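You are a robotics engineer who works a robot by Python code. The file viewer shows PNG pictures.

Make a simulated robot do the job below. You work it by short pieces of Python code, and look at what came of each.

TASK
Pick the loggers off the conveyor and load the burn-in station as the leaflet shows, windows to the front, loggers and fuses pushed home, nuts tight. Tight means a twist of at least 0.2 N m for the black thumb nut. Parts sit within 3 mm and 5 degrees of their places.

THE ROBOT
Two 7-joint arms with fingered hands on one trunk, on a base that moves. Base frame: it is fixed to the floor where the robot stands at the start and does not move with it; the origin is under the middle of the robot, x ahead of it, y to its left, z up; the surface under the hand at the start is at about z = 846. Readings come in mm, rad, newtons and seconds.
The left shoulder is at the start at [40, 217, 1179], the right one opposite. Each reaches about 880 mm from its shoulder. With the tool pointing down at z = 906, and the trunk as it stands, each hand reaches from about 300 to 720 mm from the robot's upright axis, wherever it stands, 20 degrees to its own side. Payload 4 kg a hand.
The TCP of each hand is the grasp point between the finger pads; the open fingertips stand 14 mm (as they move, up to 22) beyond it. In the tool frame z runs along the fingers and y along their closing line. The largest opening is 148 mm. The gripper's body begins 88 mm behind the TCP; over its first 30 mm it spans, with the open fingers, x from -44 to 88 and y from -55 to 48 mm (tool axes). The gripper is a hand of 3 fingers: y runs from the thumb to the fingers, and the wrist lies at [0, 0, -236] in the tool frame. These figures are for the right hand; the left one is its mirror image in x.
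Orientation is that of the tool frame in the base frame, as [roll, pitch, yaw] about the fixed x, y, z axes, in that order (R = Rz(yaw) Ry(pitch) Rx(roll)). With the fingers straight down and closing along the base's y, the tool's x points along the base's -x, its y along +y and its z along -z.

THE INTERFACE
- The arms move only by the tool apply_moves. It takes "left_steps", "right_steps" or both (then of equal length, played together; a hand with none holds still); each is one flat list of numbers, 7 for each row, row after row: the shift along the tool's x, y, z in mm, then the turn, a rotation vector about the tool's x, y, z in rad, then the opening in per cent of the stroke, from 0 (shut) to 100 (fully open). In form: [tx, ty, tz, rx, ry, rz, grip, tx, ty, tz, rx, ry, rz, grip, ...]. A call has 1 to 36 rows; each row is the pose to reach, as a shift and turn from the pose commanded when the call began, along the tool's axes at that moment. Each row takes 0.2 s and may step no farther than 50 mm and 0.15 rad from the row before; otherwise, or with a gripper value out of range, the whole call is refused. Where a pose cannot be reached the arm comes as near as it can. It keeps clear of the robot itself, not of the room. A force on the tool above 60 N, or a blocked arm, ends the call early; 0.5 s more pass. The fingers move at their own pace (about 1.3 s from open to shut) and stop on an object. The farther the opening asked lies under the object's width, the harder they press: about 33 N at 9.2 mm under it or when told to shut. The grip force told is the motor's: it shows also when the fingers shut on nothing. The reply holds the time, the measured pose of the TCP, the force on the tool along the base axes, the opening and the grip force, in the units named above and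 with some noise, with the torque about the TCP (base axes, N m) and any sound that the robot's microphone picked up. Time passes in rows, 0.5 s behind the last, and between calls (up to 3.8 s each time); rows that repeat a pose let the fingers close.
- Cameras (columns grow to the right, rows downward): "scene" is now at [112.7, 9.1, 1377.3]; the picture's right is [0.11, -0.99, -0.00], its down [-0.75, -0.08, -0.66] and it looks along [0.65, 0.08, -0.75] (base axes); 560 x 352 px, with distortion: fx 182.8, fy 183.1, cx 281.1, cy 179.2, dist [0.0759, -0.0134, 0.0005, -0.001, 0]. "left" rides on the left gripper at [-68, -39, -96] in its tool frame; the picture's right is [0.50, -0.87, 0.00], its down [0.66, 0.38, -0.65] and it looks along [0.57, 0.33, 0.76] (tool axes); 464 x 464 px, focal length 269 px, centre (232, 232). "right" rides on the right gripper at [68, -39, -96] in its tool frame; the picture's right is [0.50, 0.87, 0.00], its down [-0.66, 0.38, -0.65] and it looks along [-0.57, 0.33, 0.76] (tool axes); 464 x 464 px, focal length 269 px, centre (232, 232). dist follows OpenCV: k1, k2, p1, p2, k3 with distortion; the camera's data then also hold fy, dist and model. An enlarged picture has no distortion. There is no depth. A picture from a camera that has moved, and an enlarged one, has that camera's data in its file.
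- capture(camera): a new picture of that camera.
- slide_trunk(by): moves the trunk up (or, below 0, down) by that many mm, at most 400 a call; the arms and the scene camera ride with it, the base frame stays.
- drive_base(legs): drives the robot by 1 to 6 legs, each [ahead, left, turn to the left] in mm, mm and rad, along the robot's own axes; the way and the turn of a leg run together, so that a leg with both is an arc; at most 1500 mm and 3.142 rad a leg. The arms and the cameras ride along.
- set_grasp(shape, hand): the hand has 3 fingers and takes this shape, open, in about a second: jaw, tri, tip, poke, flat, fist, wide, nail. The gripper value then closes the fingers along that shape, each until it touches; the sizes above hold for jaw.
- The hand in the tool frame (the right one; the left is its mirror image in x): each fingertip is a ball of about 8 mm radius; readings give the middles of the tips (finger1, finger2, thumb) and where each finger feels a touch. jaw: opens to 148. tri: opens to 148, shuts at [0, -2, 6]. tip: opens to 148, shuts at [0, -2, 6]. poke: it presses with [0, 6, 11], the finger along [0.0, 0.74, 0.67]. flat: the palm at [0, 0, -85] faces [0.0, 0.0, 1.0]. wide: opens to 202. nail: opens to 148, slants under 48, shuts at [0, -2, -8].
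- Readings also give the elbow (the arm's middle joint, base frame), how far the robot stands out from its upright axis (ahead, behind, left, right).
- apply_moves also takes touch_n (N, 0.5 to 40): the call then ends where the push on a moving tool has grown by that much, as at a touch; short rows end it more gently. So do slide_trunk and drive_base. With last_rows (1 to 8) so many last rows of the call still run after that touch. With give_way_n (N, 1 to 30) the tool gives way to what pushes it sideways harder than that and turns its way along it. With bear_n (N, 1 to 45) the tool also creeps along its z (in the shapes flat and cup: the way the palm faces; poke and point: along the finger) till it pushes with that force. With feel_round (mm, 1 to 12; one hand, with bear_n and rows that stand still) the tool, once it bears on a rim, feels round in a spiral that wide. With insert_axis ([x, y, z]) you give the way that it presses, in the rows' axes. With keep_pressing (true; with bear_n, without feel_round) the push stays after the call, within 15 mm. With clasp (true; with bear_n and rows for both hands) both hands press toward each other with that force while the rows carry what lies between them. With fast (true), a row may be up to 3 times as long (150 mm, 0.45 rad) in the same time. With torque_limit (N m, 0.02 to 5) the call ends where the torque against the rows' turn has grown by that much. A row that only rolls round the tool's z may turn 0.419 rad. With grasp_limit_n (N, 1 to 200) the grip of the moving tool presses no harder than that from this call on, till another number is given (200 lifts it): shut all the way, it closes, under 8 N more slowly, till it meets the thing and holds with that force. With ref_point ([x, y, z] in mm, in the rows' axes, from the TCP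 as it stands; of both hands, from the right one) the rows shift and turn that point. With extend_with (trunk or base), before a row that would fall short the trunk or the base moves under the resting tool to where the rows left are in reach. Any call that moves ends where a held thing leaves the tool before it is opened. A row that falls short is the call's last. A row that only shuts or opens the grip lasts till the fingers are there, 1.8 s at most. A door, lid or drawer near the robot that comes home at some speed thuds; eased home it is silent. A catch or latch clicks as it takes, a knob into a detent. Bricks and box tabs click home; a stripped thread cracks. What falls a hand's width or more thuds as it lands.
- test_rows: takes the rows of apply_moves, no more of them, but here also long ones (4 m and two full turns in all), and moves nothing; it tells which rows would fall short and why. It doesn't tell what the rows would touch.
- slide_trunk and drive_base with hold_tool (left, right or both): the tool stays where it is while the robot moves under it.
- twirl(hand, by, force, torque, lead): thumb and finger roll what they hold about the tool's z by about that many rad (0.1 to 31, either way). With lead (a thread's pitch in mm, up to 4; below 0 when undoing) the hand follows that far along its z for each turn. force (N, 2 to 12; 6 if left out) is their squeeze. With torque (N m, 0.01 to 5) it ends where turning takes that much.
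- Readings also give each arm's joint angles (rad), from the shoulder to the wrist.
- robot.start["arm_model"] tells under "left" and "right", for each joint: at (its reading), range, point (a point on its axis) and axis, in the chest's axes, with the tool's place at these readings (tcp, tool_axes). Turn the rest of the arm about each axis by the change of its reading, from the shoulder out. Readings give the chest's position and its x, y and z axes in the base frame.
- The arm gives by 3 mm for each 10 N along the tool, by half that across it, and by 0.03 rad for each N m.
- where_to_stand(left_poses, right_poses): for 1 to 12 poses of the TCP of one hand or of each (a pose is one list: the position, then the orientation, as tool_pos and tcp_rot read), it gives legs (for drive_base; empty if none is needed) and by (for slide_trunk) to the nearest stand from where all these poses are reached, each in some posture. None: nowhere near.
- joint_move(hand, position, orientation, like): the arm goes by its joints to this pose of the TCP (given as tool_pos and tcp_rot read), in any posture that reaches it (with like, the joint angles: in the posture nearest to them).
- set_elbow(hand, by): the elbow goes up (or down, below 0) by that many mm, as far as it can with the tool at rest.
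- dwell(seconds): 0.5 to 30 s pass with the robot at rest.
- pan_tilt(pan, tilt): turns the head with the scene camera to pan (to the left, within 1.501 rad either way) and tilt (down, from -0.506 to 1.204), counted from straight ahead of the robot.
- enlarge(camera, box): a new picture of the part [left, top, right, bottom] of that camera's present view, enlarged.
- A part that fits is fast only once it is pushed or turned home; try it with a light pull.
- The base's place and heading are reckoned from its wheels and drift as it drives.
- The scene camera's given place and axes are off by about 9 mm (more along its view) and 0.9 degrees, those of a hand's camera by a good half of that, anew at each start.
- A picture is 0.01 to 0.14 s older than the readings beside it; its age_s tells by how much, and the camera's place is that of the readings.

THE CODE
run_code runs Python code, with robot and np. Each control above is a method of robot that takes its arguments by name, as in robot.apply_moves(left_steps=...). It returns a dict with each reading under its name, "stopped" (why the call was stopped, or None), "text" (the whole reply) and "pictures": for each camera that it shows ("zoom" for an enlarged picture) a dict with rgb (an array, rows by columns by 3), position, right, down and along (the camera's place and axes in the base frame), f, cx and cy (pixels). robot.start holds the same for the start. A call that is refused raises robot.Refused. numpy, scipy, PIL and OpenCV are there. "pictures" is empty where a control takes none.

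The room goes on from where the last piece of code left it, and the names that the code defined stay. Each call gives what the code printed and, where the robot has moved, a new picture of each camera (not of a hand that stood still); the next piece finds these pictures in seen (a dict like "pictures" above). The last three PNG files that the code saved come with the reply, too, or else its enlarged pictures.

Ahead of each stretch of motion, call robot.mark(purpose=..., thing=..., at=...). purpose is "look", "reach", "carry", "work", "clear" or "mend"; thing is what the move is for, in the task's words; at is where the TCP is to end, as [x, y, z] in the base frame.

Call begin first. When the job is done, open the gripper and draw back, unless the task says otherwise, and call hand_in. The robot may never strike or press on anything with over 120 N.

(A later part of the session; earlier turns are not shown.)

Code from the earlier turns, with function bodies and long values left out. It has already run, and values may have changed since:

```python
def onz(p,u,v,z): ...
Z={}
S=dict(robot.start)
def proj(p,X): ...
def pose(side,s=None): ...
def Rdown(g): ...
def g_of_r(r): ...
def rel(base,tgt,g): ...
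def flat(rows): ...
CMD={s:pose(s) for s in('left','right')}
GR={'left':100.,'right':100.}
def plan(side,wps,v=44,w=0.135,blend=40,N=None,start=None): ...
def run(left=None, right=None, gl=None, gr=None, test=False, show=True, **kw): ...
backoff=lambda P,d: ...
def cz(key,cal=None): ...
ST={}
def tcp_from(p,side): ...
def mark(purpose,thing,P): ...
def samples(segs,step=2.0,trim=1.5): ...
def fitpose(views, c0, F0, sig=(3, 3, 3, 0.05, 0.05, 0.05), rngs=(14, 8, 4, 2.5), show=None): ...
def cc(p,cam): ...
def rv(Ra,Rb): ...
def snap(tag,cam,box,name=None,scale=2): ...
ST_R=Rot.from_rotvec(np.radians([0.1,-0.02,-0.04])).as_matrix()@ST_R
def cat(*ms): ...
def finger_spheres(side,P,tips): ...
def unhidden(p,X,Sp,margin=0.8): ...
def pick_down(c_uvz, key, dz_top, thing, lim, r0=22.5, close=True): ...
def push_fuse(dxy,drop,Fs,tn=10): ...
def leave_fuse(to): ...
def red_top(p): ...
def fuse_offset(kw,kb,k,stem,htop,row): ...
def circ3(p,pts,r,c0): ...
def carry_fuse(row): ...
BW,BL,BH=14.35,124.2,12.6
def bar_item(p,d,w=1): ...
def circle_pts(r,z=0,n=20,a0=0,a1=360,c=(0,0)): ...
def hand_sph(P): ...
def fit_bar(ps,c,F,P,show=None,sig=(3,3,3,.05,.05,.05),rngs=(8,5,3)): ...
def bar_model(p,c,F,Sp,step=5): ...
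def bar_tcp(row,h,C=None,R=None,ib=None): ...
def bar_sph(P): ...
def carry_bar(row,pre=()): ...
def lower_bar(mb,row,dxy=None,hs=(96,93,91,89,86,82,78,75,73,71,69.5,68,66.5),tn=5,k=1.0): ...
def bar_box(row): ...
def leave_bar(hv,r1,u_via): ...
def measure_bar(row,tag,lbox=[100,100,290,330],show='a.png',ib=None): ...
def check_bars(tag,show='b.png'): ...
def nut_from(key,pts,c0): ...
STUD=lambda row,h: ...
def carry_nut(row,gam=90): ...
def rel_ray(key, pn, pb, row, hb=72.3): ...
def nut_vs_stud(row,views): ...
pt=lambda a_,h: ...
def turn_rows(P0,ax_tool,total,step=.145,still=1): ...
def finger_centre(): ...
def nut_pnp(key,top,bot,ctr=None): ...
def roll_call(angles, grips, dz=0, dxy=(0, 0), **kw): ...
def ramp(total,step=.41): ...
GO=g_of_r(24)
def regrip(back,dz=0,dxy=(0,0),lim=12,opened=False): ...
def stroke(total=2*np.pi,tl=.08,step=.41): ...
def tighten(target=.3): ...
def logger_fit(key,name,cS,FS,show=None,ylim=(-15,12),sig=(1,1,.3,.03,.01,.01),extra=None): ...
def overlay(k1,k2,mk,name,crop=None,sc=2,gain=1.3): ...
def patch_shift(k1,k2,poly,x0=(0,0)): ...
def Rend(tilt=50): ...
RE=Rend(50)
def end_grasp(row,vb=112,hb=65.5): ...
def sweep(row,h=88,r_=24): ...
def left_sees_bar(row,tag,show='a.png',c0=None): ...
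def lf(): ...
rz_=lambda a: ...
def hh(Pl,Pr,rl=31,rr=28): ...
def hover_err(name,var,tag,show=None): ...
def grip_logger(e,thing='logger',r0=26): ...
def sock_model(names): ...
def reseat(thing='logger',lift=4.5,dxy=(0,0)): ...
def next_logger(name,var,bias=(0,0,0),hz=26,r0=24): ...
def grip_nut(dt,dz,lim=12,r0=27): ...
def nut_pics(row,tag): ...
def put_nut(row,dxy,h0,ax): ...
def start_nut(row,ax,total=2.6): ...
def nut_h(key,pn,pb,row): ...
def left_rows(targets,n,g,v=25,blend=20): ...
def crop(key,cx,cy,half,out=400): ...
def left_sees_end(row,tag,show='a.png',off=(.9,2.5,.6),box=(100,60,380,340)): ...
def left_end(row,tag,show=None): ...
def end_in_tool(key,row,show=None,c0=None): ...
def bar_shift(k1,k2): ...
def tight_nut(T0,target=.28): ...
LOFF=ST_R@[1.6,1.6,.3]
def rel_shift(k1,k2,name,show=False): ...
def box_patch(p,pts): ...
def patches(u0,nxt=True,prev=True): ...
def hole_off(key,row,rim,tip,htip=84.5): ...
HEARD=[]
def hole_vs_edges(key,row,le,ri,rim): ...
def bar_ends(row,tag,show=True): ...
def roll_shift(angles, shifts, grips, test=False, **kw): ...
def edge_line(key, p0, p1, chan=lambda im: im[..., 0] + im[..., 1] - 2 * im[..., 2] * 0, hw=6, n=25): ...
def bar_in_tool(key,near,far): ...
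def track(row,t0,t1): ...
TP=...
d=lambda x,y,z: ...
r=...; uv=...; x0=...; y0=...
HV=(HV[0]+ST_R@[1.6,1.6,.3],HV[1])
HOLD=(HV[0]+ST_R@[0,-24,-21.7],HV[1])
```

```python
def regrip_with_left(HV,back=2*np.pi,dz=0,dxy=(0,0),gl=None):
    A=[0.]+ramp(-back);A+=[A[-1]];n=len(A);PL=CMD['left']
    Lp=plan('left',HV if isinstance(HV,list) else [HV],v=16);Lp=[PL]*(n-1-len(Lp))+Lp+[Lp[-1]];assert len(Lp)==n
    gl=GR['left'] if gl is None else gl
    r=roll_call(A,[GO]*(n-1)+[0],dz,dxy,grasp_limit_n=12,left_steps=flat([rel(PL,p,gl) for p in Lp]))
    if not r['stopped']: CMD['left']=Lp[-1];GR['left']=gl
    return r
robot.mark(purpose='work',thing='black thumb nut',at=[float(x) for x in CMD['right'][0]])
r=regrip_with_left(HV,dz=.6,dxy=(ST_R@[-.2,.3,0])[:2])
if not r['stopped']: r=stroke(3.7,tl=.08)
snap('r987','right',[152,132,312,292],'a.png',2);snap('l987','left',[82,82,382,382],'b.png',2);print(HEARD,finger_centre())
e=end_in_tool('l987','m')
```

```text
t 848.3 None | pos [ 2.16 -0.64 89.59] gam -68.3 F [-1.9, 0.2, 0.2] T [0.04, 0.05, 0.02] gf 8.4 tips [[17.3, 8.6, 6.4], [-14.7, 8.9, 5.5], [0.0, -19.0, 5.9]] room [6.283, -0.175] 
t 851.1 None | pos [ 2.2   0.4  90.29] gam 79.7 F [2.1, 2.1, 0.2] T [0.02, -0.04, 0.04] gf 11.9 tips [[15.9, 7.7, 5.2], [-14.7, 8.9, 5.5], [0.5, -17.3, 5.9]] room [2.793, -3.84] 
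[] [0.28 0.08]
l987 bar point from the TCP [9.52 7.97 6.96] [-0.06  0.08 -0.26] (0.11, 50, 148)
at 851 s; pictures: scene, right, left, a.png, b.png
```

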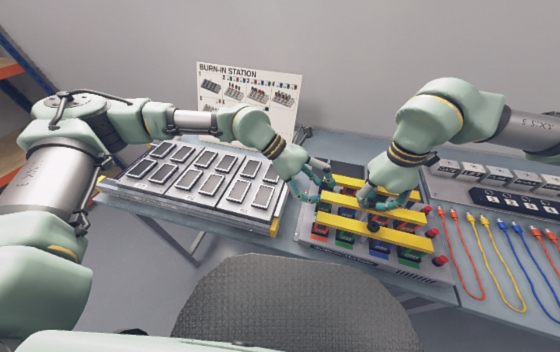

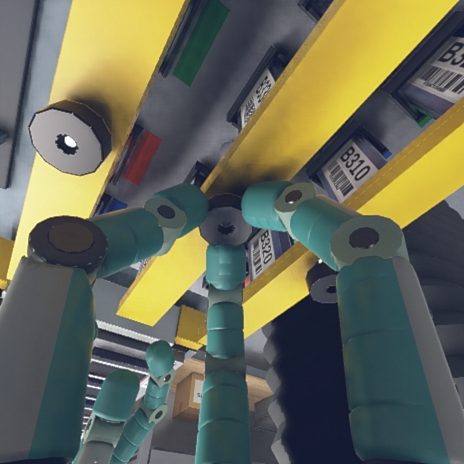

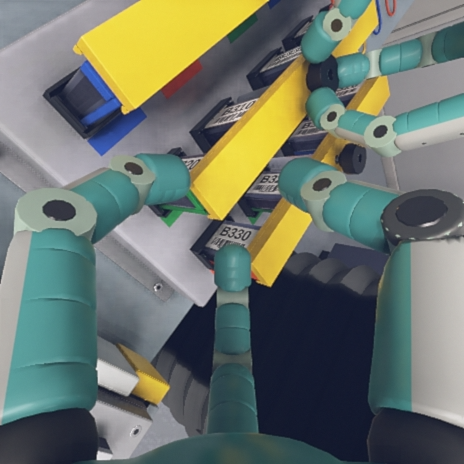

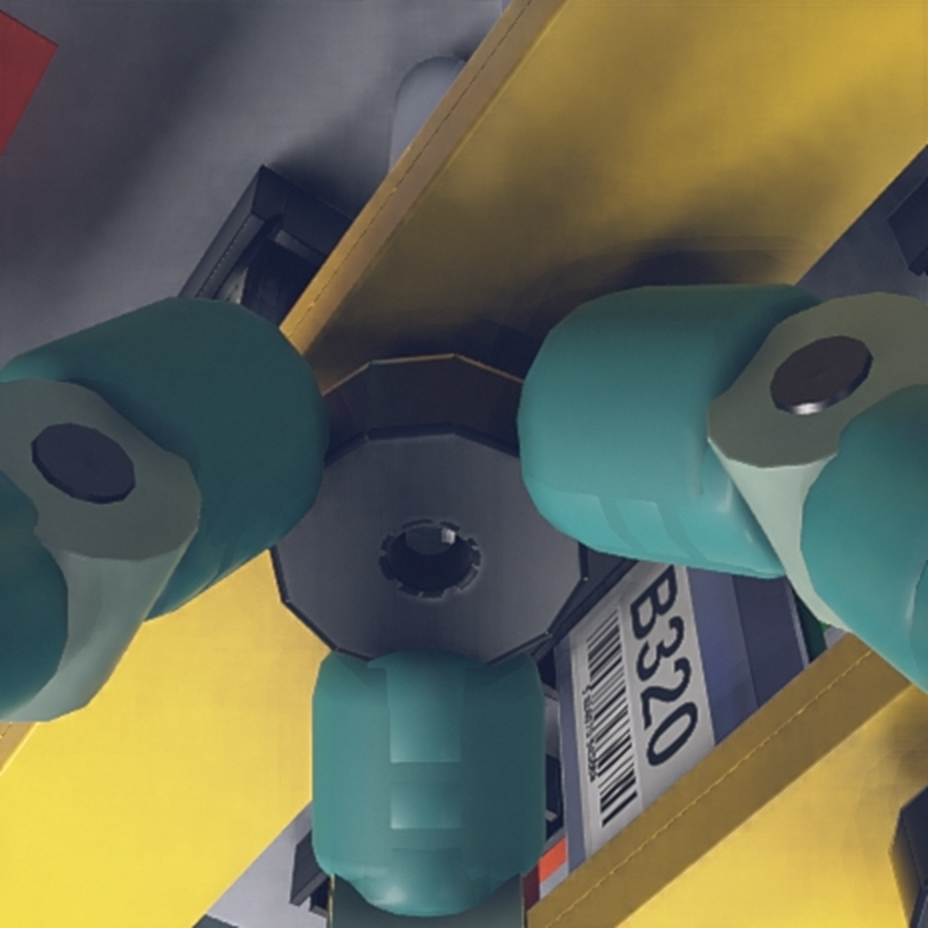

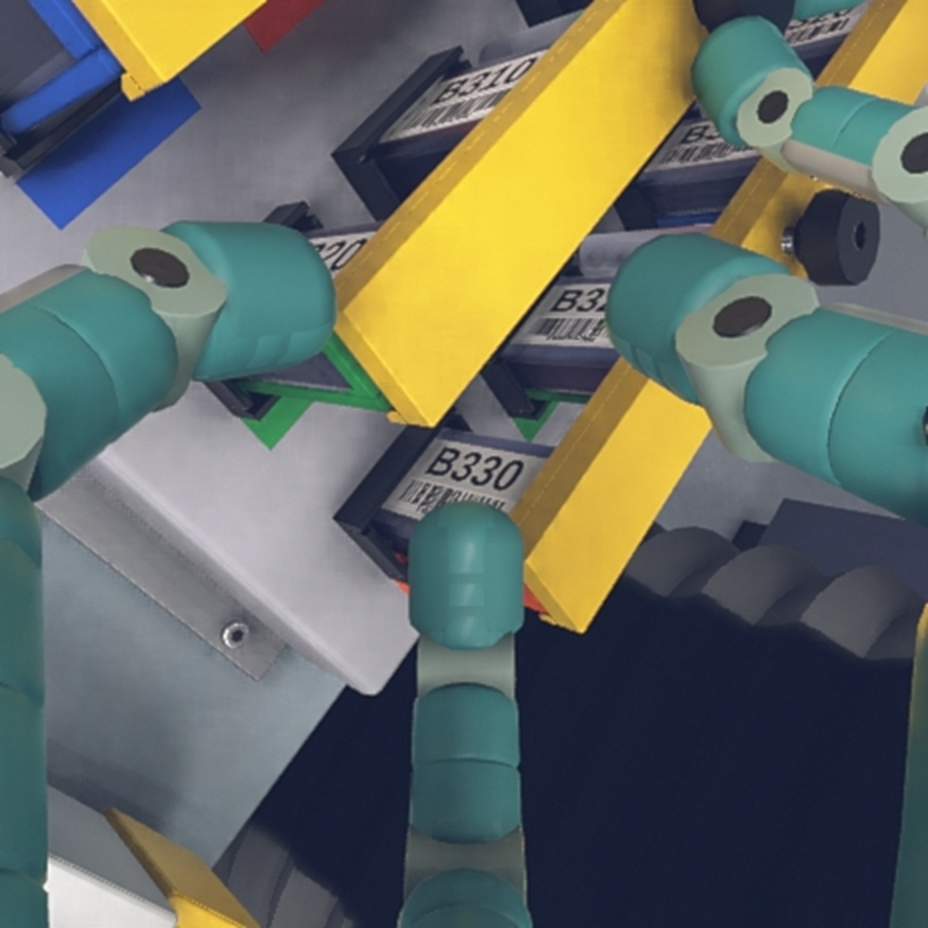

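```python
def end_fit(key,row,guess,show=None):
    p=cz(key);Pt=tcp_from(Z[key],'left');s=ST[key][1]
    Sp=np.r_[finger_spheres('left',Pt,s['left_fingertips']),hand_sph(pose('right',s))]
    def mdl(p,c,F):
        P,Tn=cat(samples([((BW-.2,BL,-.2),(BW-.2,40,-.2)),((-BW+.2,BL,-.2),(-BW+.2,40,-.2)),((BW,BL,-BH),(BW,40,-BH))],2,2),samples([((BW,BL-.2,-.2),(-BW,BL-.2,-.2)),((BW-4,BL,-7.9),(-BW+4,BL,-7.9))],1.,2))
        ok=unhidden(p,c+P@F.T,Sp,2.5);uv=proj(p,c+P@F.T);ok&=(uv.min(1)>5)&(uv.max(1)<458);return P[ok],Tn[ok]
    best=None;base=Pt[0]+ST_R@(np.array(guess)-[0,112,0])
    for dx in(0,1.5,-1.5):
        for dy in(0,2,-2):
            for dz in(0,2,-2):
                c,F=base+ST_R@[dx,dy,dz],ST_R
                for rg in((8,5),(3,2)): c,F,q=fitpose([(p,mdl(p,c,F))],c,F,sig=(2,2,2,.003,.003,.01),rngs=rg)
                sc=q[1]/q[2]-q[0]*.2
                if best is None or sc>best[3]: best=(c,F,q,sc)
    c,F,q,_=best;c,F,q=fitpose([(p,mdl(p,c,F))],c,F,sig=(2,2,2,.003,.003,.01),rngs=(2.5,2),show=show)
    e=ST_R.T@(c+F@[0,112,0]-Pt[0]);print(key,'bar point from the TCP',e,rv(F,ST_R),q);return e
e=end_fit('l987','m',[0,-21,-26])
print('nominal at the grasp',ST_R.T@(STUD('m',72.3)+ST_R@[0,112,0]-end_grasp('m')[0]))
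for k in('l921','l922','l923','l924','l925','l931','l932','l933','l934','l935','l936','l937'):
    s=ST[k][1];print(k,Z[k]['f'],ST_R.T@(pose('left',s)[0]-STUD('m',0)),s['left_fingertips'],ST_R.T@np.array(s['left_ft_force']))
snap('r987n','right',[182,162,272,252],'b.png',2)
```

```text
l987 bar point from the TCP [  1.24 -17.36 -24.33] [-0.96  0.66  0.22] (0.13, 155, 162)
nominal at the grasp [ 0.    3.72 -6.66]
l921 1385.8 [ 73.53 243.08 174.97] [[-26.4, 14.9, 5.1], [26.9, 15.7, 4.2], [-0.5, -31.4, 6.3]] [-0.59  0.26 -0.5 ]
l922 820.5 [ 73.5  243.18 175.07] [[-26.4, 14.9, 5.1], [26.9, 15.7, 4.2], [-0.5, -31.4, 6.3]] [0.1  0.03 0.1 ]
l923 1559.0 [ 73.5  243.18 175.07] [[-26.4, 14.9, 5.1], [26.9, 15.7, 4.2], [-0.5, -31.4, 6.3]] [0.1  0.03 0.1 ]
l924 1559.0 [ 73.57 243.3  174.87] [[-26.4, 14.9, 5.1], [26.9, 15.7, 4.2], [-0.5, -31.4, 6.3]] [ 0.44 -0.5   0.6 ]
l925 1559.0 [ 73.51 242.77 175.27] [[-26.4, 14.9, 5.1], [26.9, 15.7, 4.2], [-0.5, -31.4, 6.3]] [-0.92 -0.04 -0.2 ]
l931 1039.3 [ 70.03 135.63 100.96] [[-26.4, 14.9, 5.1], [26.9, 15.7, 4.2], [-0.5, -31.4, 6.3]] [ 0.07  0.12 -0.1 ]
l932 1385.8 [ 70.03 135.63 100.96] [[-26.4, 14.9, 5.1], [26.9, 15.7, 4.2], [-0.5, -31.4, 6.3]] [ 0.07  0.12 -0.1 ]
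l933 1039.3 [ 70.14 135.97 100.86] [[-26.4, 14.9, 5.1], [26.9, 15.7, 4.2], [-0.5, -31.4, 6.3]] [ 0.03 -0.1   0.4 ]
l934 445.4 [ 70.14 135.97 100.86] [[-26.4, 14.9, 5.1], [26.9, 15.7, 4.2], [-0.5, -31.4, 6.3]] [ 0.03 -0.1   0.4 ]
l935 415.7 [ 70.14 135.97 100.86] [[-26.4, 14.9, 5.1], [26.9, 15.7, 4.2], [-0.5, -31.4, 6.3]] [ 0.03 -0.1   0.4 ]
l936 779.5 [ 71.   109.89  79.2 ] [[-26.4, 14.9, 5.1], [26.9, 15.7, 4.2], [-0.5, -31.4, 6.3]] [-0.3   0.34  0.1 ]
l937 415.7 [ 71.   109.89  79.2 ] [[-26.4, 14.9, 5.1], [26.9, 15.7, 4.2], [-0.5, -31.4, 6.3]] [-0.3   0.34  0.1 ]
at 851 s; pictures: b.png
```

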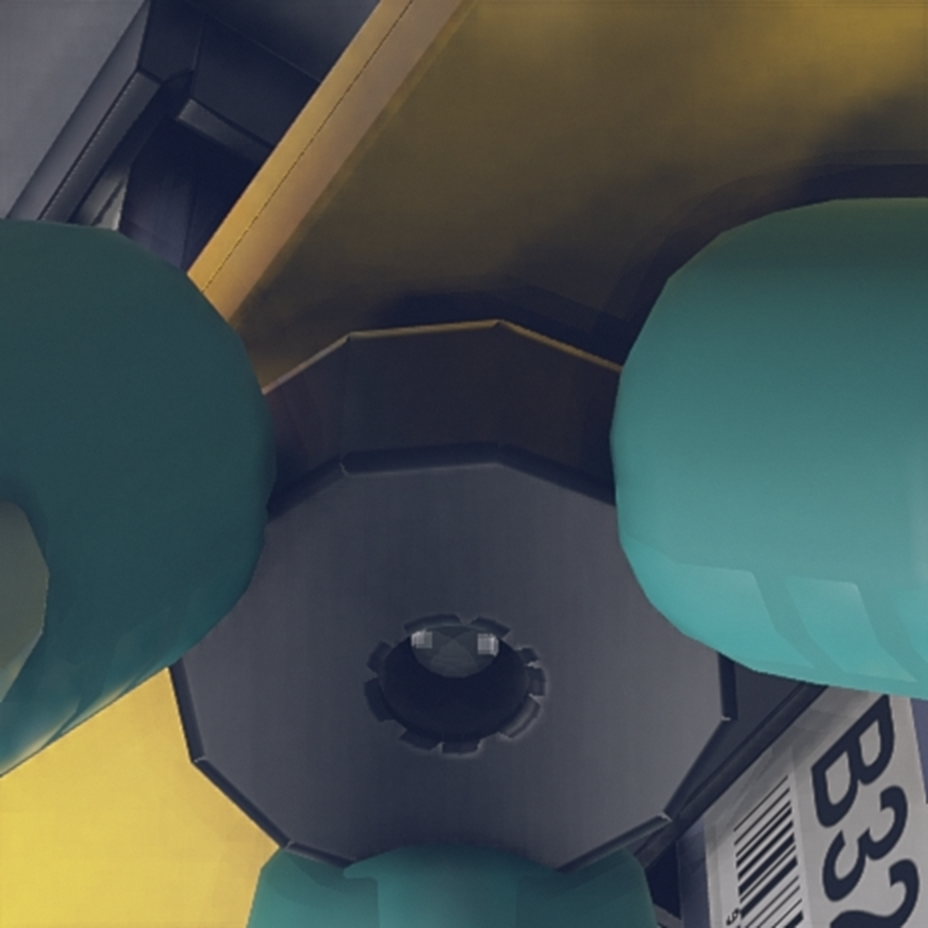

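```python
c,F=nut_pnp('r987n',[(341,466),(497,451),(734,718),(672,822),(565,874),(283,850),(191,761)],[(349,336),(499,321)],ctr=(0,0))
def bar_from_nut(key,c,dh,edges):
    p=cz(key);out=[]
    for p0,p1 in edges:
        e=edge_line(key,p0,p1,hw=5,n=12);q=np.array([ST_R.T@(onz(p,x,y,c[2]-dh)-c) for x,y in e]);out.append(q[:,:2].mean(0));print(q[:,:2].mean(0),q[:,0].std().round(2))
    return out
o=bar_from_nut('r987',c,15.1,[((920,155),(808,276)),((305,808),(202,918)),((553,12),(330,318)),((24,735),(5,764))])
snap('l987z','left',[176,170,236,230],'a.png',2)
```

```text
pnp 4.2 in tool [-0.33  0.81  0.58] axis leans [-0.48  0.73] yaw 25.861502377116924
[-14.89 -37.15] 0.03
[-14.27  57.44] 0.04
[ 13.99 -21.8 ] 0.21
[14.45 55.51] 0.02
at 851 s; pictures: a.png
```

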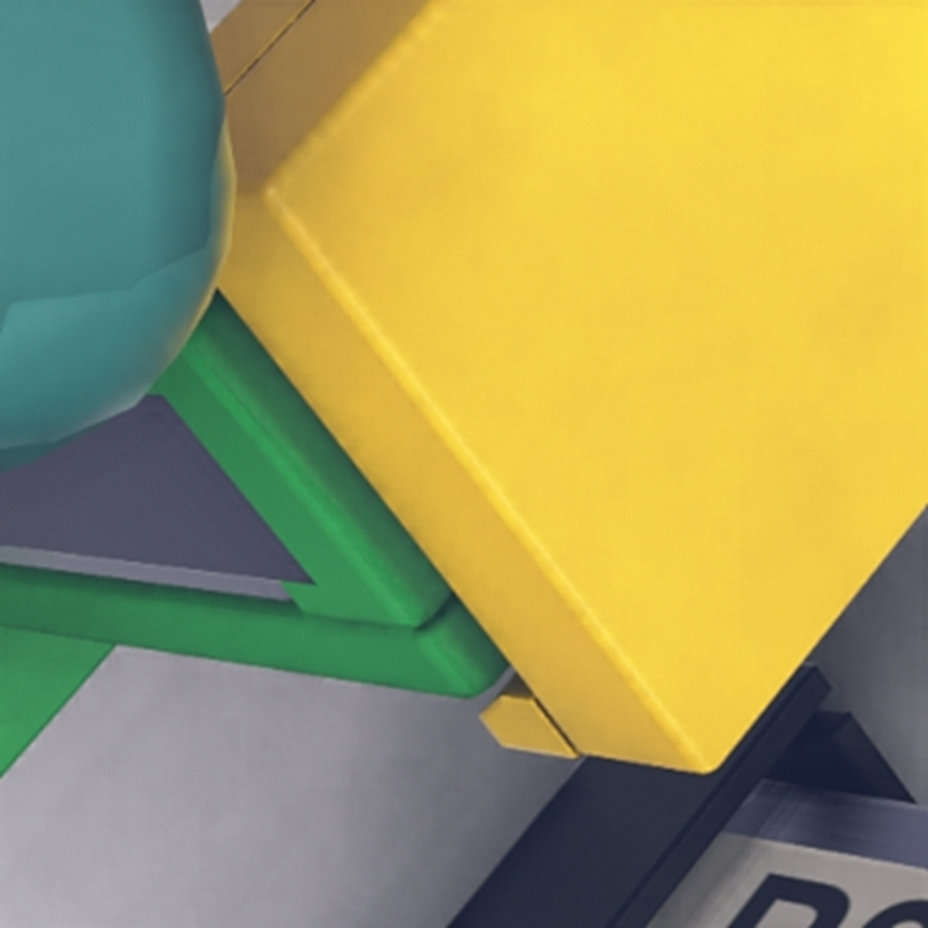

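```python
for k in('l937','l938','l939','l940','l941','l942','l946','l947','l948','l949','l950','l951','l952'):
    s=ST[k][1];row='b' if int(k[1:4])<943 else 'm'
    print(k,s['time_s'],round(Z[k]['f']),ST_R.T@(pose('left',s)[0]-STUD(row,0)),s['left_fingertips'][:2],'F',ST_R.T@np.array(s['left_ft_force']),s['left_gripper_force'],'RT',s['right_ft_torque'][2])
    if abs(Z[k]['f']-415.7)<2: end_fit(k,row,[1.5,4,-5] if ST_R.T[2]@(pose('left',s)[0]-STUD(row,0))<90 else [0,-19,-25])
```

```text
l937 621.4 416 [  1.   109.89  79.2 ] [[-26.4, 14.9, 5.1], [26.9, 15.7, 4.2]] F [-0.3   0.34  0.1 ] 0.0 RT 0.12
l937 bar point from the TCP [ 2.38  5.5  -6.01] [-0.96  0.92 -0.  ] (0.17, 145, 147)
l938 625.3 416 [  1.02 110.62  78.1 ] [[-21.0, 10.5, 5.1], [20.0, 10.8, 5.4]] F [ 0.66 -0.14 -0.7 ] 8.1 RT 0.12
l938 bar point from the TCP [ 2.16  5.01 -4.13] [ 1.    0.24 -1.03] (0.16, 116, 130)
l939 627.3 416 [  1.7  109.97  79.9 ] [[-20.5, 10.9, 4.9], [20.7, 9.1, 4.6]] F [ 1.12 -0.33 -3.3 ] 5.6 RT 0.24
l939 bar point from the TCP [ 2.68  5.05 -4.84] [ 0.82  0.23 -1.13] (0.16, 109, 123)
l940 628.7 416 [  1.75 110.19  80.1 ] [[-20.5, 10.6, 5.3], [20.7, 9.1, 4.6]] F [ 1.39  0.98 -2.8 ] 5.3 RT 0.26
l940 bar point from the TCP [ 2.66  4.9  -4.73] [ 0.77  0.16 -1.1 ] (0.14, 111, 124)
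l941 631.6 416 [  1.75 110.19  80.  ] [[-20.5, 10.8, 5.3], [20.7, 9.1, 4.6]] F [ 0.85  0.32 -2.3 ] 4.9 RT 0.01
l941 bar point from the TCP [ 2.43  4.99 -4.95] [ 0.75  0.11 -0.95] (0.19, 114, 127)
l942 636.3 416 [-67.98 135.52 101.05] [[-26.6, 16.5, 6.0], [26.6, 14.6, 5.9]] F [-1.02  0.35 -0.6 ] 0.1 RT 0.03
l942 bar point from the TCP [ -0.47 -18.59 -26.68] [-1.11  0.61  0.62] (0.15, 163, 167)
l946 673.2 1039 [  1.85 135.37 101.15] [[-26.6, 16.5, 6.0], [26.6, 14.6, 5.9]] F [-0.84 -0.74 -0.1 ] 0.1 RT 0.05
l947 673.2 780 [  1.85 135.37 101.15] [[-26.6, 16.5, 6.0], [26.6, 14.6, 5.9]] F [-0.84 -0.74 -0.1 ] 0.1 RT 0.05
l948 682.0 416 [ -0.11 110.93  79.4 ] [[-26.6, 16.5, 6.0], [26.6, 14.6, 5.9]] F [-0.19 -0.46  0.1 ] 0.0 RT 0.01
l948 bar point from the TCP [ 1.65  5.15 -4.79] [-0.6   1.04  0.43] (0.2, 148, 149)
l949 688.0 416 [ -0.   110.54  76.7 ] [[-21.3, 10.1, 4.6], [20.4, 10.6, 3.8]] F [ 0.19  2.42 -3.9 ] 9.8 RT 0.04
l949 bar point from the TCP [ 1.19  4.5  -3.93] [-0.76  0.96  0.7 ] (0.21, 128, 131)
l950 693.5 416 [ -0.   112.51  76.59] [[-20.4, 9.9, 6.0], [19.2, 8.8, 3.9]] F [ 1.73 -0.28 -3.2 ] 9.9 RT 0.02
l950 bar point from the TCP [ 1.61  3.83 -2.96] [-0.82  0.96  0.66] (0.2, 128, 131)
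l951 696.0 416 [ -1.13 111.28  74.79] [[-21.2, 7.6, 5.0], [19.0, 6.4, 4.0]] F [ 1.43  0.07 -0.6 ] 10.3 RT 0.04
l951 bar point from the TCP [ 1.61  3.28 -1.2 ] [-0.9   1.15  0.63] (0.21, 128, 130)
l952 702.0 416 [ -1.35 111.32  74.69] [[-21.2, 7.6, 5.0], [19.0, 6.4, 4.0]] F [ 0.72  0.81 -1.5 ] 9.7 RT 0.02
l952 bar point from the TCP [ 1.51  3.24 -1.2 ] [-0.88  1.1   0.73] (0.18, 128, 131)
at 851 s; pictures: none, as the robot has not moved
```

```python
print(ST_R.T@(pose('left')[0]-STUD('m',0)),ST_R.T@(tcp_from(Z['l987'],'left')[0]-STUD('m',0)),ST_R.T@(CMD['left'][0]-STUD('m',0)))
PL=CMD['left'];dl=ST_R@[-1.0,-22.6,-19.4];Lp=[(PL[0]+dl*s,PL[1]) for s in(.25,.6,.88,1,1)]
mark('reach','yellow bar',Lp[-1]);r=run(Lp,None,GR['left'],None);lf()
snap('l988','left',[82,82,382,382],'b.png',2);e=end_fit('l988','m',[2.2,5,-5]);print(HEARD)
bar_ends('m','988');
```

```text
[  0.5  134.6   98.85] [  0.71 133.69  98.97] [  1.6  134.39  99.83]
t 852.4 stopped: None
  left [382.6 -87.5 966.4] err [-0.4  -0.75 -1.03] [-0.04  0.   -0.31] F [0.6, 0.3, 0.3] T [-0.01, 0.01, 0.01] op 47.0 gf 0.1 tips [[-27.0, 15.3, 6.3], [27.5, 15.8, 6.5], [-0.5, -31.0, 5.1]]
  + right_touch : [[10.0, 6.7, 5.8], [-11.9, 5.9, 6.1], [-0.3, -12.4, 6.4]]
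  + left joints allow a turn about the tool's z of : [2.269, -5.411]
   left force (across, along, up) [0.1  0.39 0.08] right [-0.01 -0.01  0.13]
l988 bar point from the TCP [ 2.53  4.4  -5.74] [-0.79  0.96  0.3 ] (0.13, 143, 148)
[]
at 852 s; pictures: scene, left, b.png, a.png
```

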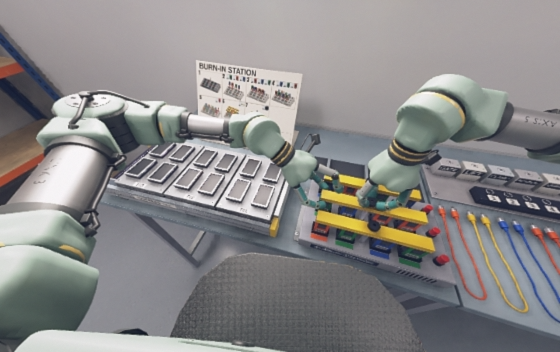

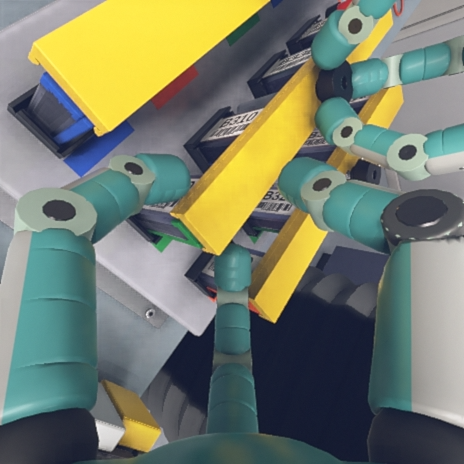

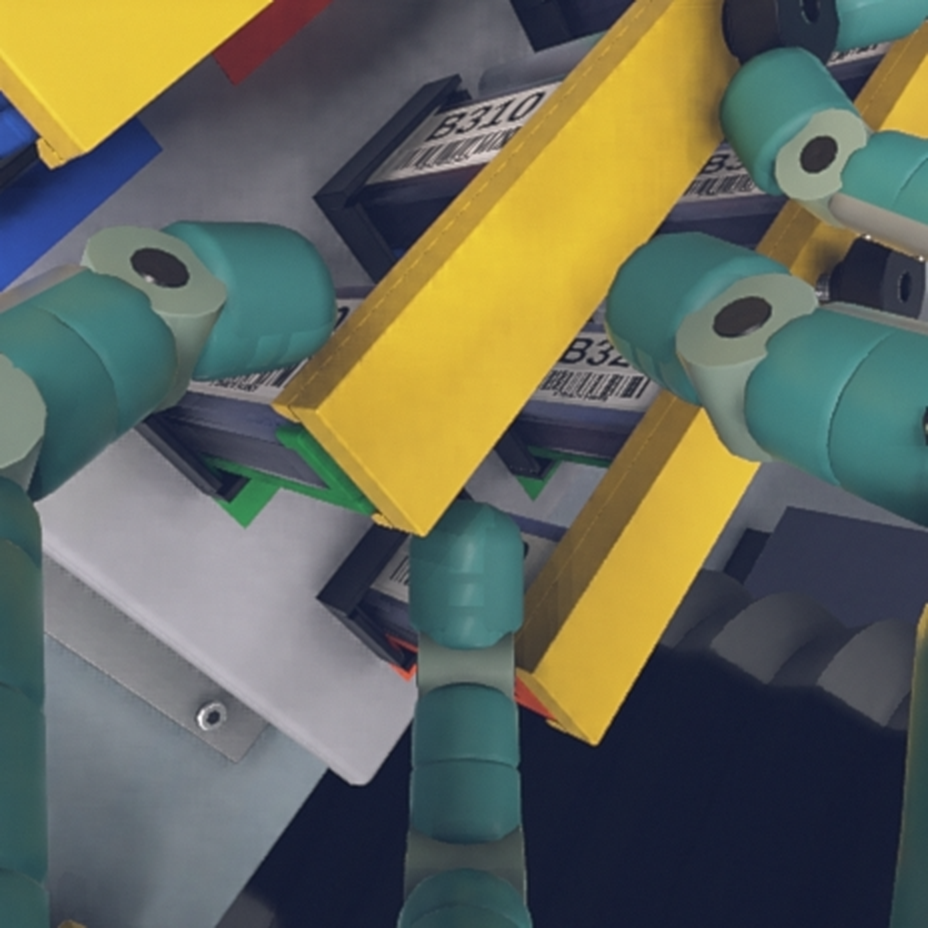

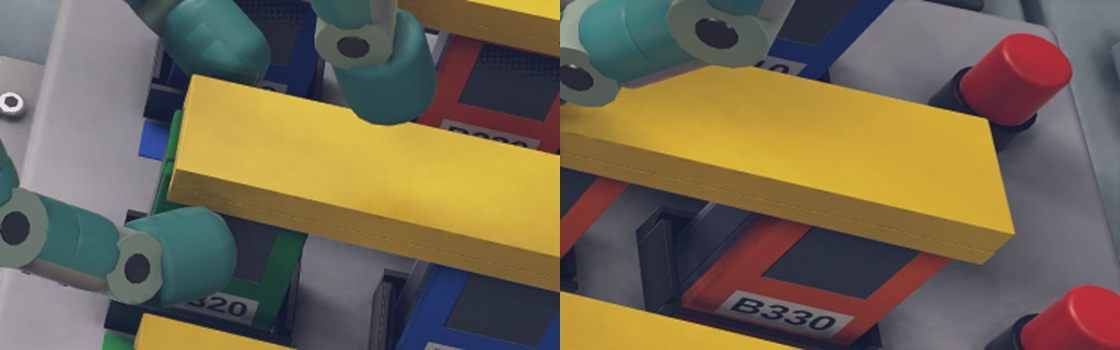

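```python
snap('l988z','left',[160,200,230,270],'a.png',2)
PL=CMD['left'];Pn=(PL[0]+ST_R@[.4,0,0],PL[1]);mark('reach','yellow bar',Pn)
r=run([Pn,Pn,Pn,Pn,Pn],None,[GR['left'],GR['left'],g_of_r(23.3),g_of_r(23.3),g_of_r(23.3)],None,grasp_limit_n=6.5);lf()
snap('l989','left',[82,82,382,382]);snap('l989z','left',[160,200,230,270],'b.png',2);e=end_fit('l989','m',[1.3,4.4,-5]);print(HEARD)
bar_ends('m','989',False)
TP['m','L']=([(182,100),(230,100),(215,185),(171,190)],[(10,85),(45,85),(40,120),(3,120)]);TX=(0,2);track('m','988','989');bar_shift('l988','l989')
```

```text
t 854.5 stopped: None
  left [383.4 -87.2 964.3] err [ 0.01 -0.35 -3.13] [-0.04  0.   -0.31] F [0.0, 2.2, -3.8] T [0.0, 0.0, 0.02] op 33.2 gf 5.8 tips [[-19.8, 9.1, 5.3], [20.6, 10.5, 4.8], [-0.3, -18.1, 2.7]]
  + left_mean force : [0.41, 0.42, -1.24]
  + left_touch : [[-14.3, 10.1, 5.4], [15.0, 10.9, 5.3], None]
  + right_mean force : [2.21, 1.44, 0.1]
  + right_touch : [[10.6, 7.1, 5.7], [-11.6, 5.9, 6.3], [-0.8, -12.2, 5.7]]
  + left joints allow a turn about the tool's z of : [2.269, -5.411]
   left force (across, along, up) [ 0.29  0.51 -1.24] right [1.77 1.96 0.1 ]
l989 bar point from the TCP [ 0.49  3.31 -4.69] [-0.65  0.96  0.91] (0.21, 123, 128)
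[]
L bar (array([-0.34,  4.27]), np.float64(0.248)) ref (array([0.18, 0.95]), np.float64(0.014)) moved [-1.   -0.01]
R bar (array([-1.68, -2.73]), np.float64(0.012)) ref (array([0.64, 1.56]), np.float64(0.004)) moved [0.98 0.27]
bar end (array([7.39, 1.64]), np.float64(0.047)) socket m0 (array([ 2.7, -0.3]), np.float64(0.004)) | bar side (array([ 4.4 , -0.74]), np.float64(0.164)) socket b1 (array([ 3.26, -0.5 ]), np.float64(0.016))
at 855 s; pictures: scene, left, a.png, b.png
```

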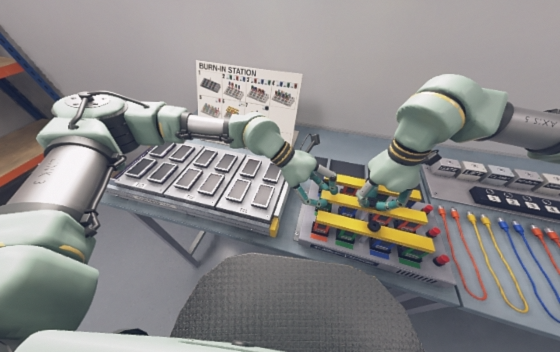

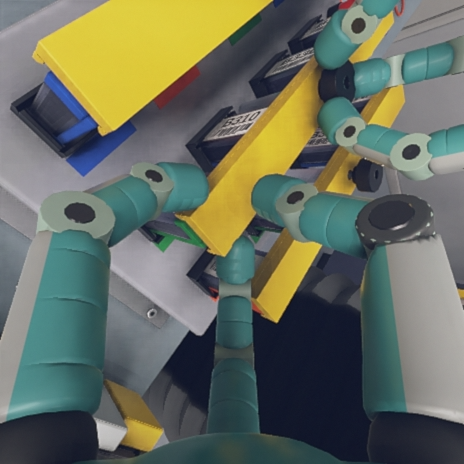

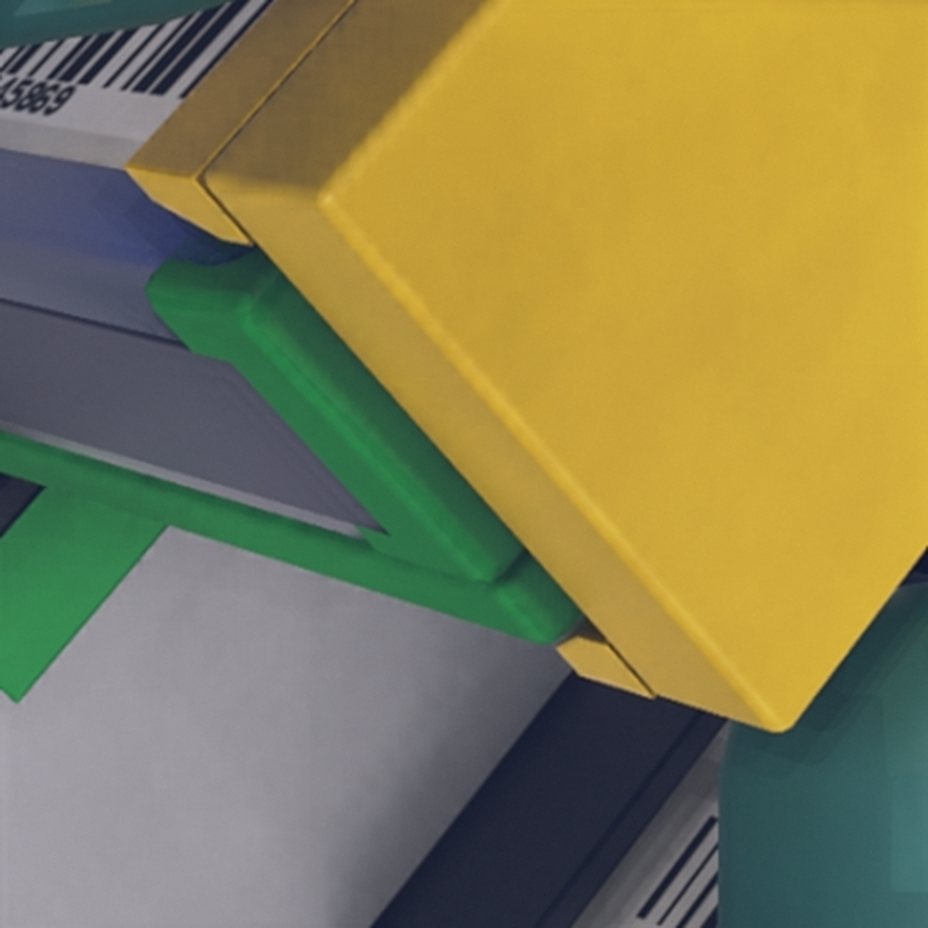

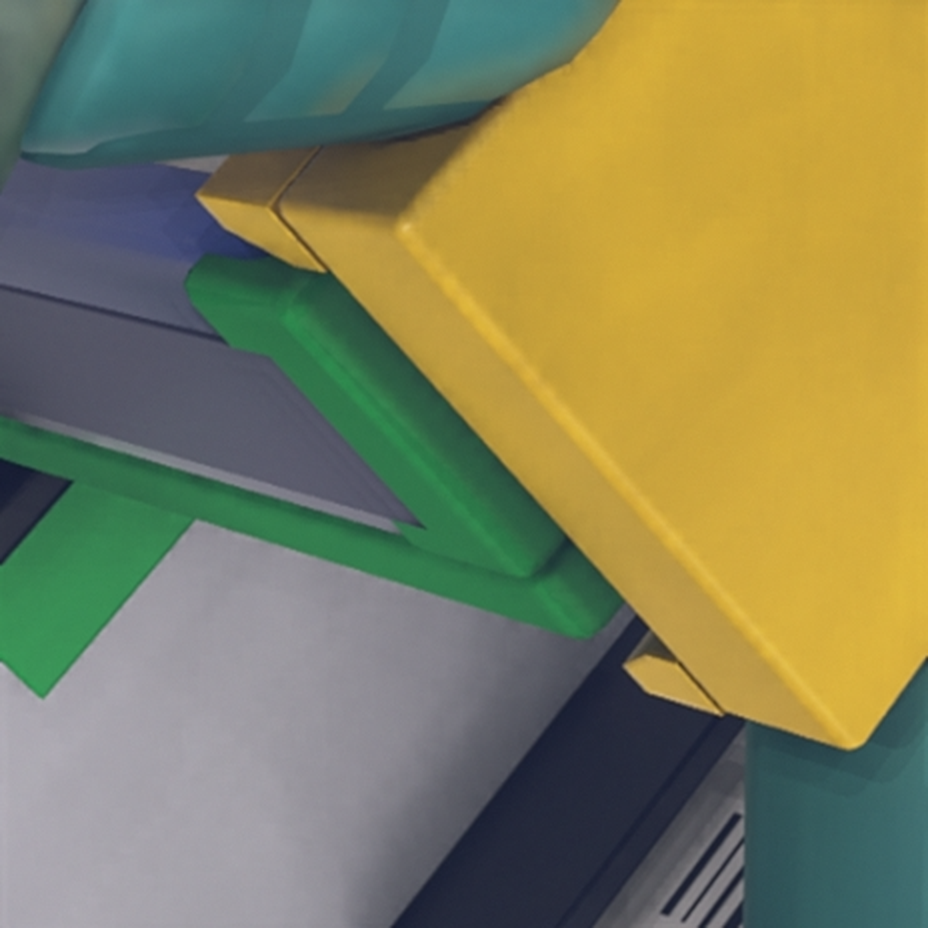

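```python
PL=CMD['left'];dl=ST_R@[.25,1.0,-3.2];Lp=[(PL[0]+dl*s,PL[1]) for s in(.35,.7,1,1,1,1,1)];mark('work','yellow bar',Lp[-1])
r=run(Lp,None,GR['left'],None);lf()
snap('l990','left',[82,82,382,382]);snap('l990z','left',[160,200,230,270],'b.png',2);e=end_fit('l990','m',[1.,3,-2]);print(HEARD)
bar_ends('m','990');TX=(0,0);track('m','988','990')
```

```text
t 856.1 stopped: None
  left [384.1 -84.8 964.1] err [ 0.22  1.14 -0.13] [-0.04  0.   -0.31] F [-0.7, 0.4, -0.1] T [0.02, 0.0, 0.0] op 32.7 gf 6.7 tips [[-20.2, 9.4, 4.9], [21.2, 9.3, 4.4], [-0.3, -18.1, 2.7]]
  + left_mean force : [-0.15, 0.25, -0.99]
  + left_touch : [[-14.6, 8.7, 4.2], [15.4, 8.6, 4.8], None]
  + right_mean force : [2.31, 2.03, 0.01]
  + right_touch : [[10.6, 6.7, 5.9], [-11.5, 6.4, 5.2], [-1.4, -11.5, 5.9]]
  + left joints allow a turn about the tool's z of : [2.269, -5.411]
   left force (across, along, up) [-0.21  0.2  -0.99] right [1.72 2.55 0.01]
l990 bar point from the TCP [ 0.26  2.39 -2.86] [-0.77  0.85  0.48] (0.25, 127, 132)
[]
L bar (array([-0.04,  0.59]), np.float64(0.211)) ref (array([0.16, 0.62]), np.float64(0.012)) moved [-0.    0.05]
R bar (array([-1.71,  0.01]), np.float64(0.002)) ref (array([-0.08,  0.74]), np.float64(0.005)) moved [0.09 0.3 ]
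at 856 s; pictures: scene, b.png, a.png
```

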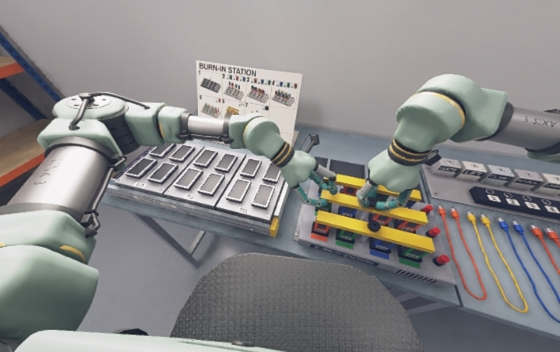

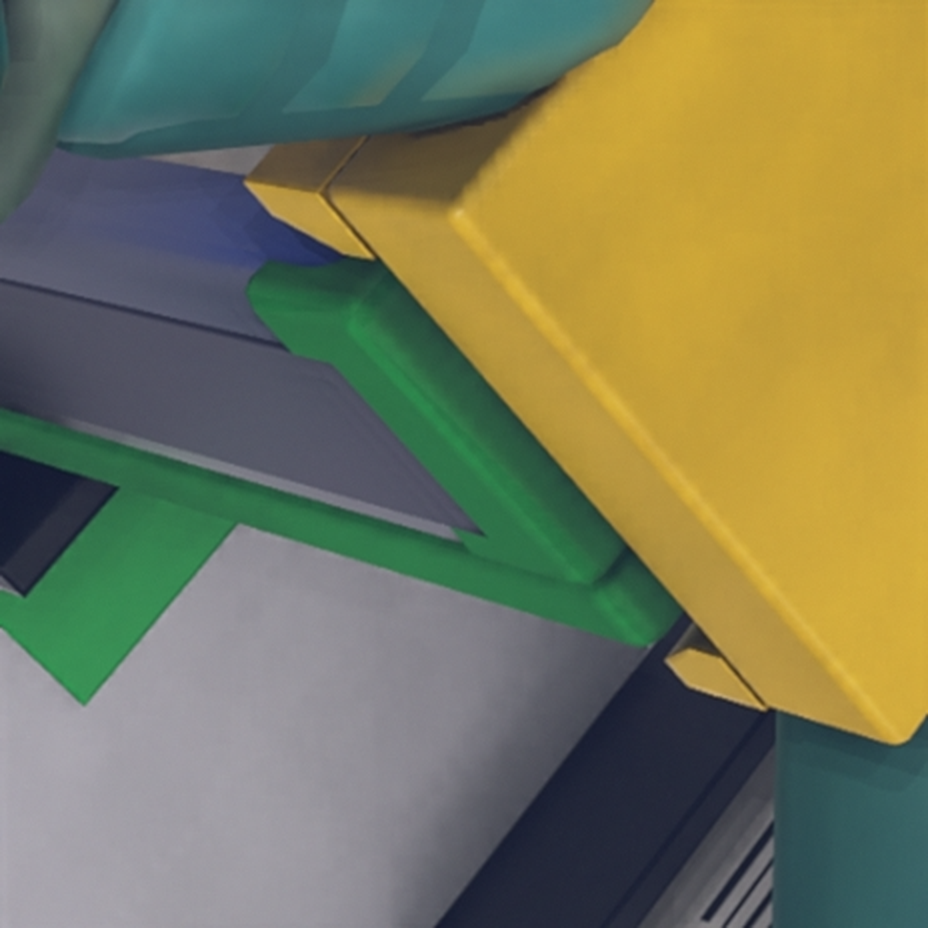

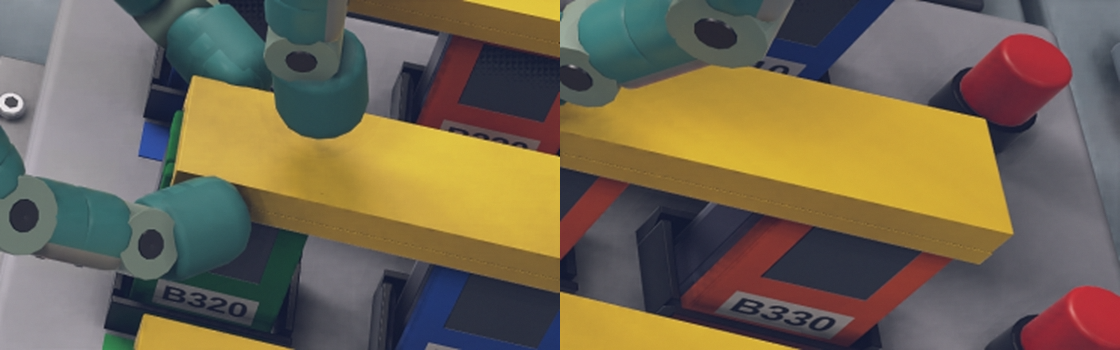

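```python
PL=CMD['left'];dl=ST_R@[-.45,.2,-1.5];Lp=[(PL[0]+dl*s,PL[1]) for s in(.5,1,1,1,1)];mark('work','yellow bar',Lp[-1])
r=run(Lp,None,GR['left'],None);lf()
snap('l991','left',[82,82,382,382]);snap('l991z','left',[160,200,230,270],'b.png',2);print(HEARD)
bar_ends('m','991',False)
def end_state(row,t0,t1):
    # shift of the bar's right end in the scene camera, split into across and up (the bar is taken not to slide along itself)
    k0,k1='s'+t0+'R','s'+t1+'R';pb,pr=TP[row,'R'];b=patch_shift(k0,k1,np.array(pb));r_=patch_shift(k0,k1,np.array(pr));p=cz(k0);X=STUD(row,68)+ST_R@[-14,-118,0]
    J=np.array([proj(p,X+ST_R@e)[0]-proj(p,X)[0] for e in([1,0,0],[0,0,1])]).T;s=np.linalg.solve(J,b[0]-r_[0]);print('right end moved across, up',s.round(2),b,r_);return s
for t_ in('989','990','991'): end_state('m','988',t_)
```

```text
t 857.6 stopped: None
  left [384.1 -85.4 963.2] err [0.6  0.23 0.47] [-0.04  0.   -0.31] F [0.1, -0.4, 1.0] T [-0.02, -0.02, 0.02] op 30.5 gf 0.1 tips [[-21.1, 12.9, 7.2], [22.8, 11.6, 7.1], [0.6, -23.1, 6.0]]
  + left_mean force : [-0.05, -0.15, 0.3]
  + left_touch : [[-14.3, 11.9, 7.9], [15.1, 11.5, 7.3], None]
  + right_mean force : [2.2, 2.39, 0.05]
  + right_touch : [[9.6, 7.1, 6.1], [-12.1, 6.7, 5.2], [-1.1, -11.8, 6.3]]
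  + left joints allow a turn about the tool's z of : [2.094, -5.411]
   left force (across, along, up) [-0.01 -0.16  0.3 ] right [1.52 2.87 0.05]
[]
right end moved across, up [ 1.26 -0.41] (array([-1.69, -2.73]), np.float64(0.012)) (array([0.64, 1.56]), np.float64(0.004))
right end moved across, up [ 0.42 -0.45] (array([-1.71,  0.01]), np.float64(0.002)) (array([-0.08,  0.74]), np.float64(0.005))
right end moved across, up [0.6  0.46] (array([ 0.15, -3.2 ]), np.float64(0.005)) (array([-0.54,  0.36]), np.float64(0.004))
at 858 s; pictures: scene, b.png
```

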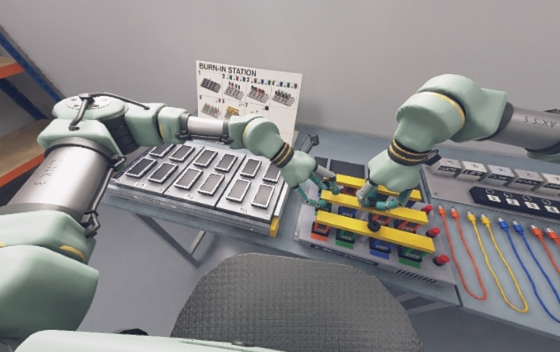

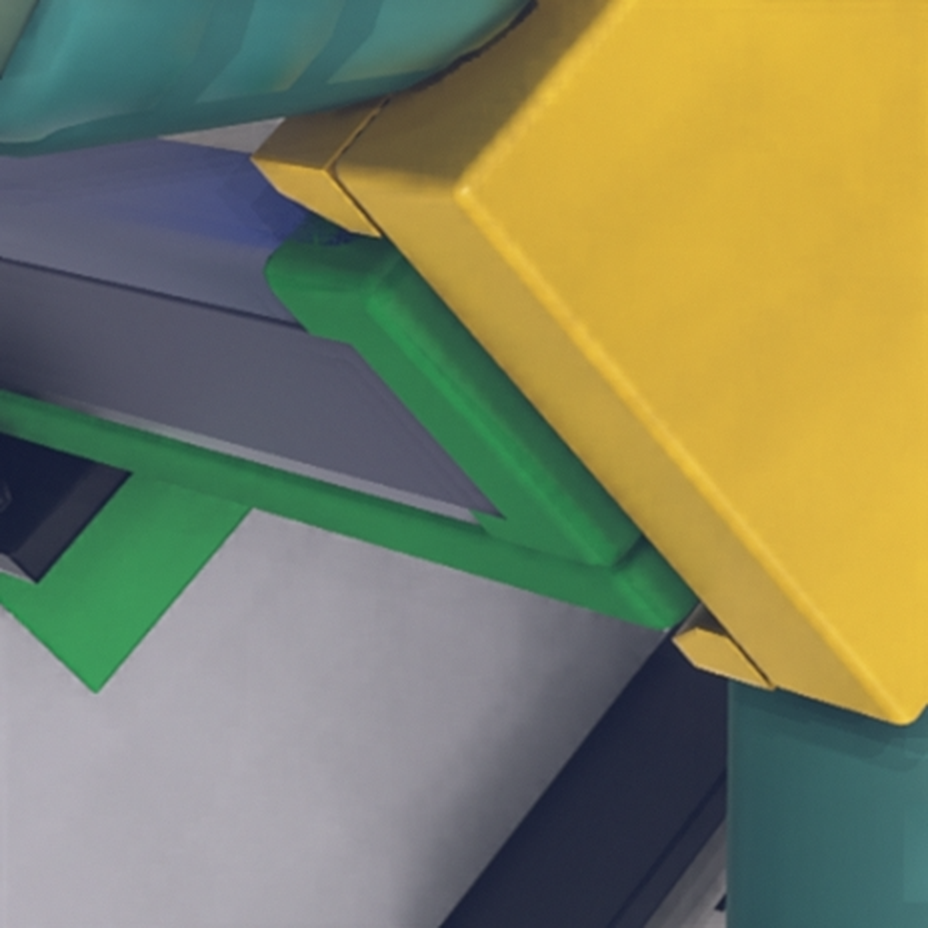

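```python
PL=CMD['left'];dl=ST_R@[-.4,0,.2];Lp=[(PL[0]+dl*s,PL[1]) for s in(.5,1,1,1)];mark('work','yellow bar',Lp[-1])
r=run(Lp,None,GR['left'],None);lf()
snap('l992','left',[82,82,382,382]);snap('l992z','left',[160,200,230,270],'b.png',2);print(HEARD)
bar_ends('m','992',False);end_state('m','988','992');print(S['right_ft_torque'])
```

```text
t 859.1 stopped: None
  left [384.3 -85.  961.7] err [ 1.19  0.53 -1.23] [-0.04  0.   -0.31] F [-0.4, 0.4, -0.1] T [-0.01, -0.03, 0.02] op 31.5 gf 0.0 tips [[-21.8, 12.1, 5.7], [21.0, 12.2, 5.7], [-0.2, -24.2, 5.9]]
  + left_mean force : [-0.15, -0.09, 0.17]
  + left_touch : [[-14.7, 12.4, 5.4], [13.6, 11.6, 6.5], None]
  + right_mean force : [2.29, 2.22, 0.13]
  + right_touch : [[9.3, 6.7, 5.6], [-10.5, 6.7, 5.1], [-1.4, -11.6, 5.6]]
  + left joints allow a turn about the tool's z of : [2.269, -5.411]
   left force (across, along, up) [-0.12 -0.12  0.17] right [1.65 2.73 0.13]
[]
right end moved across, up [ 0.33 -0.1 ] (array([-0.58, -0.35]), np.float64(0.003)) (array([0.  , 0.79]), np.float64(0.005))
[-0.01, -0.01, 0.01]
at 859 s; pictures: scene, b.png
```

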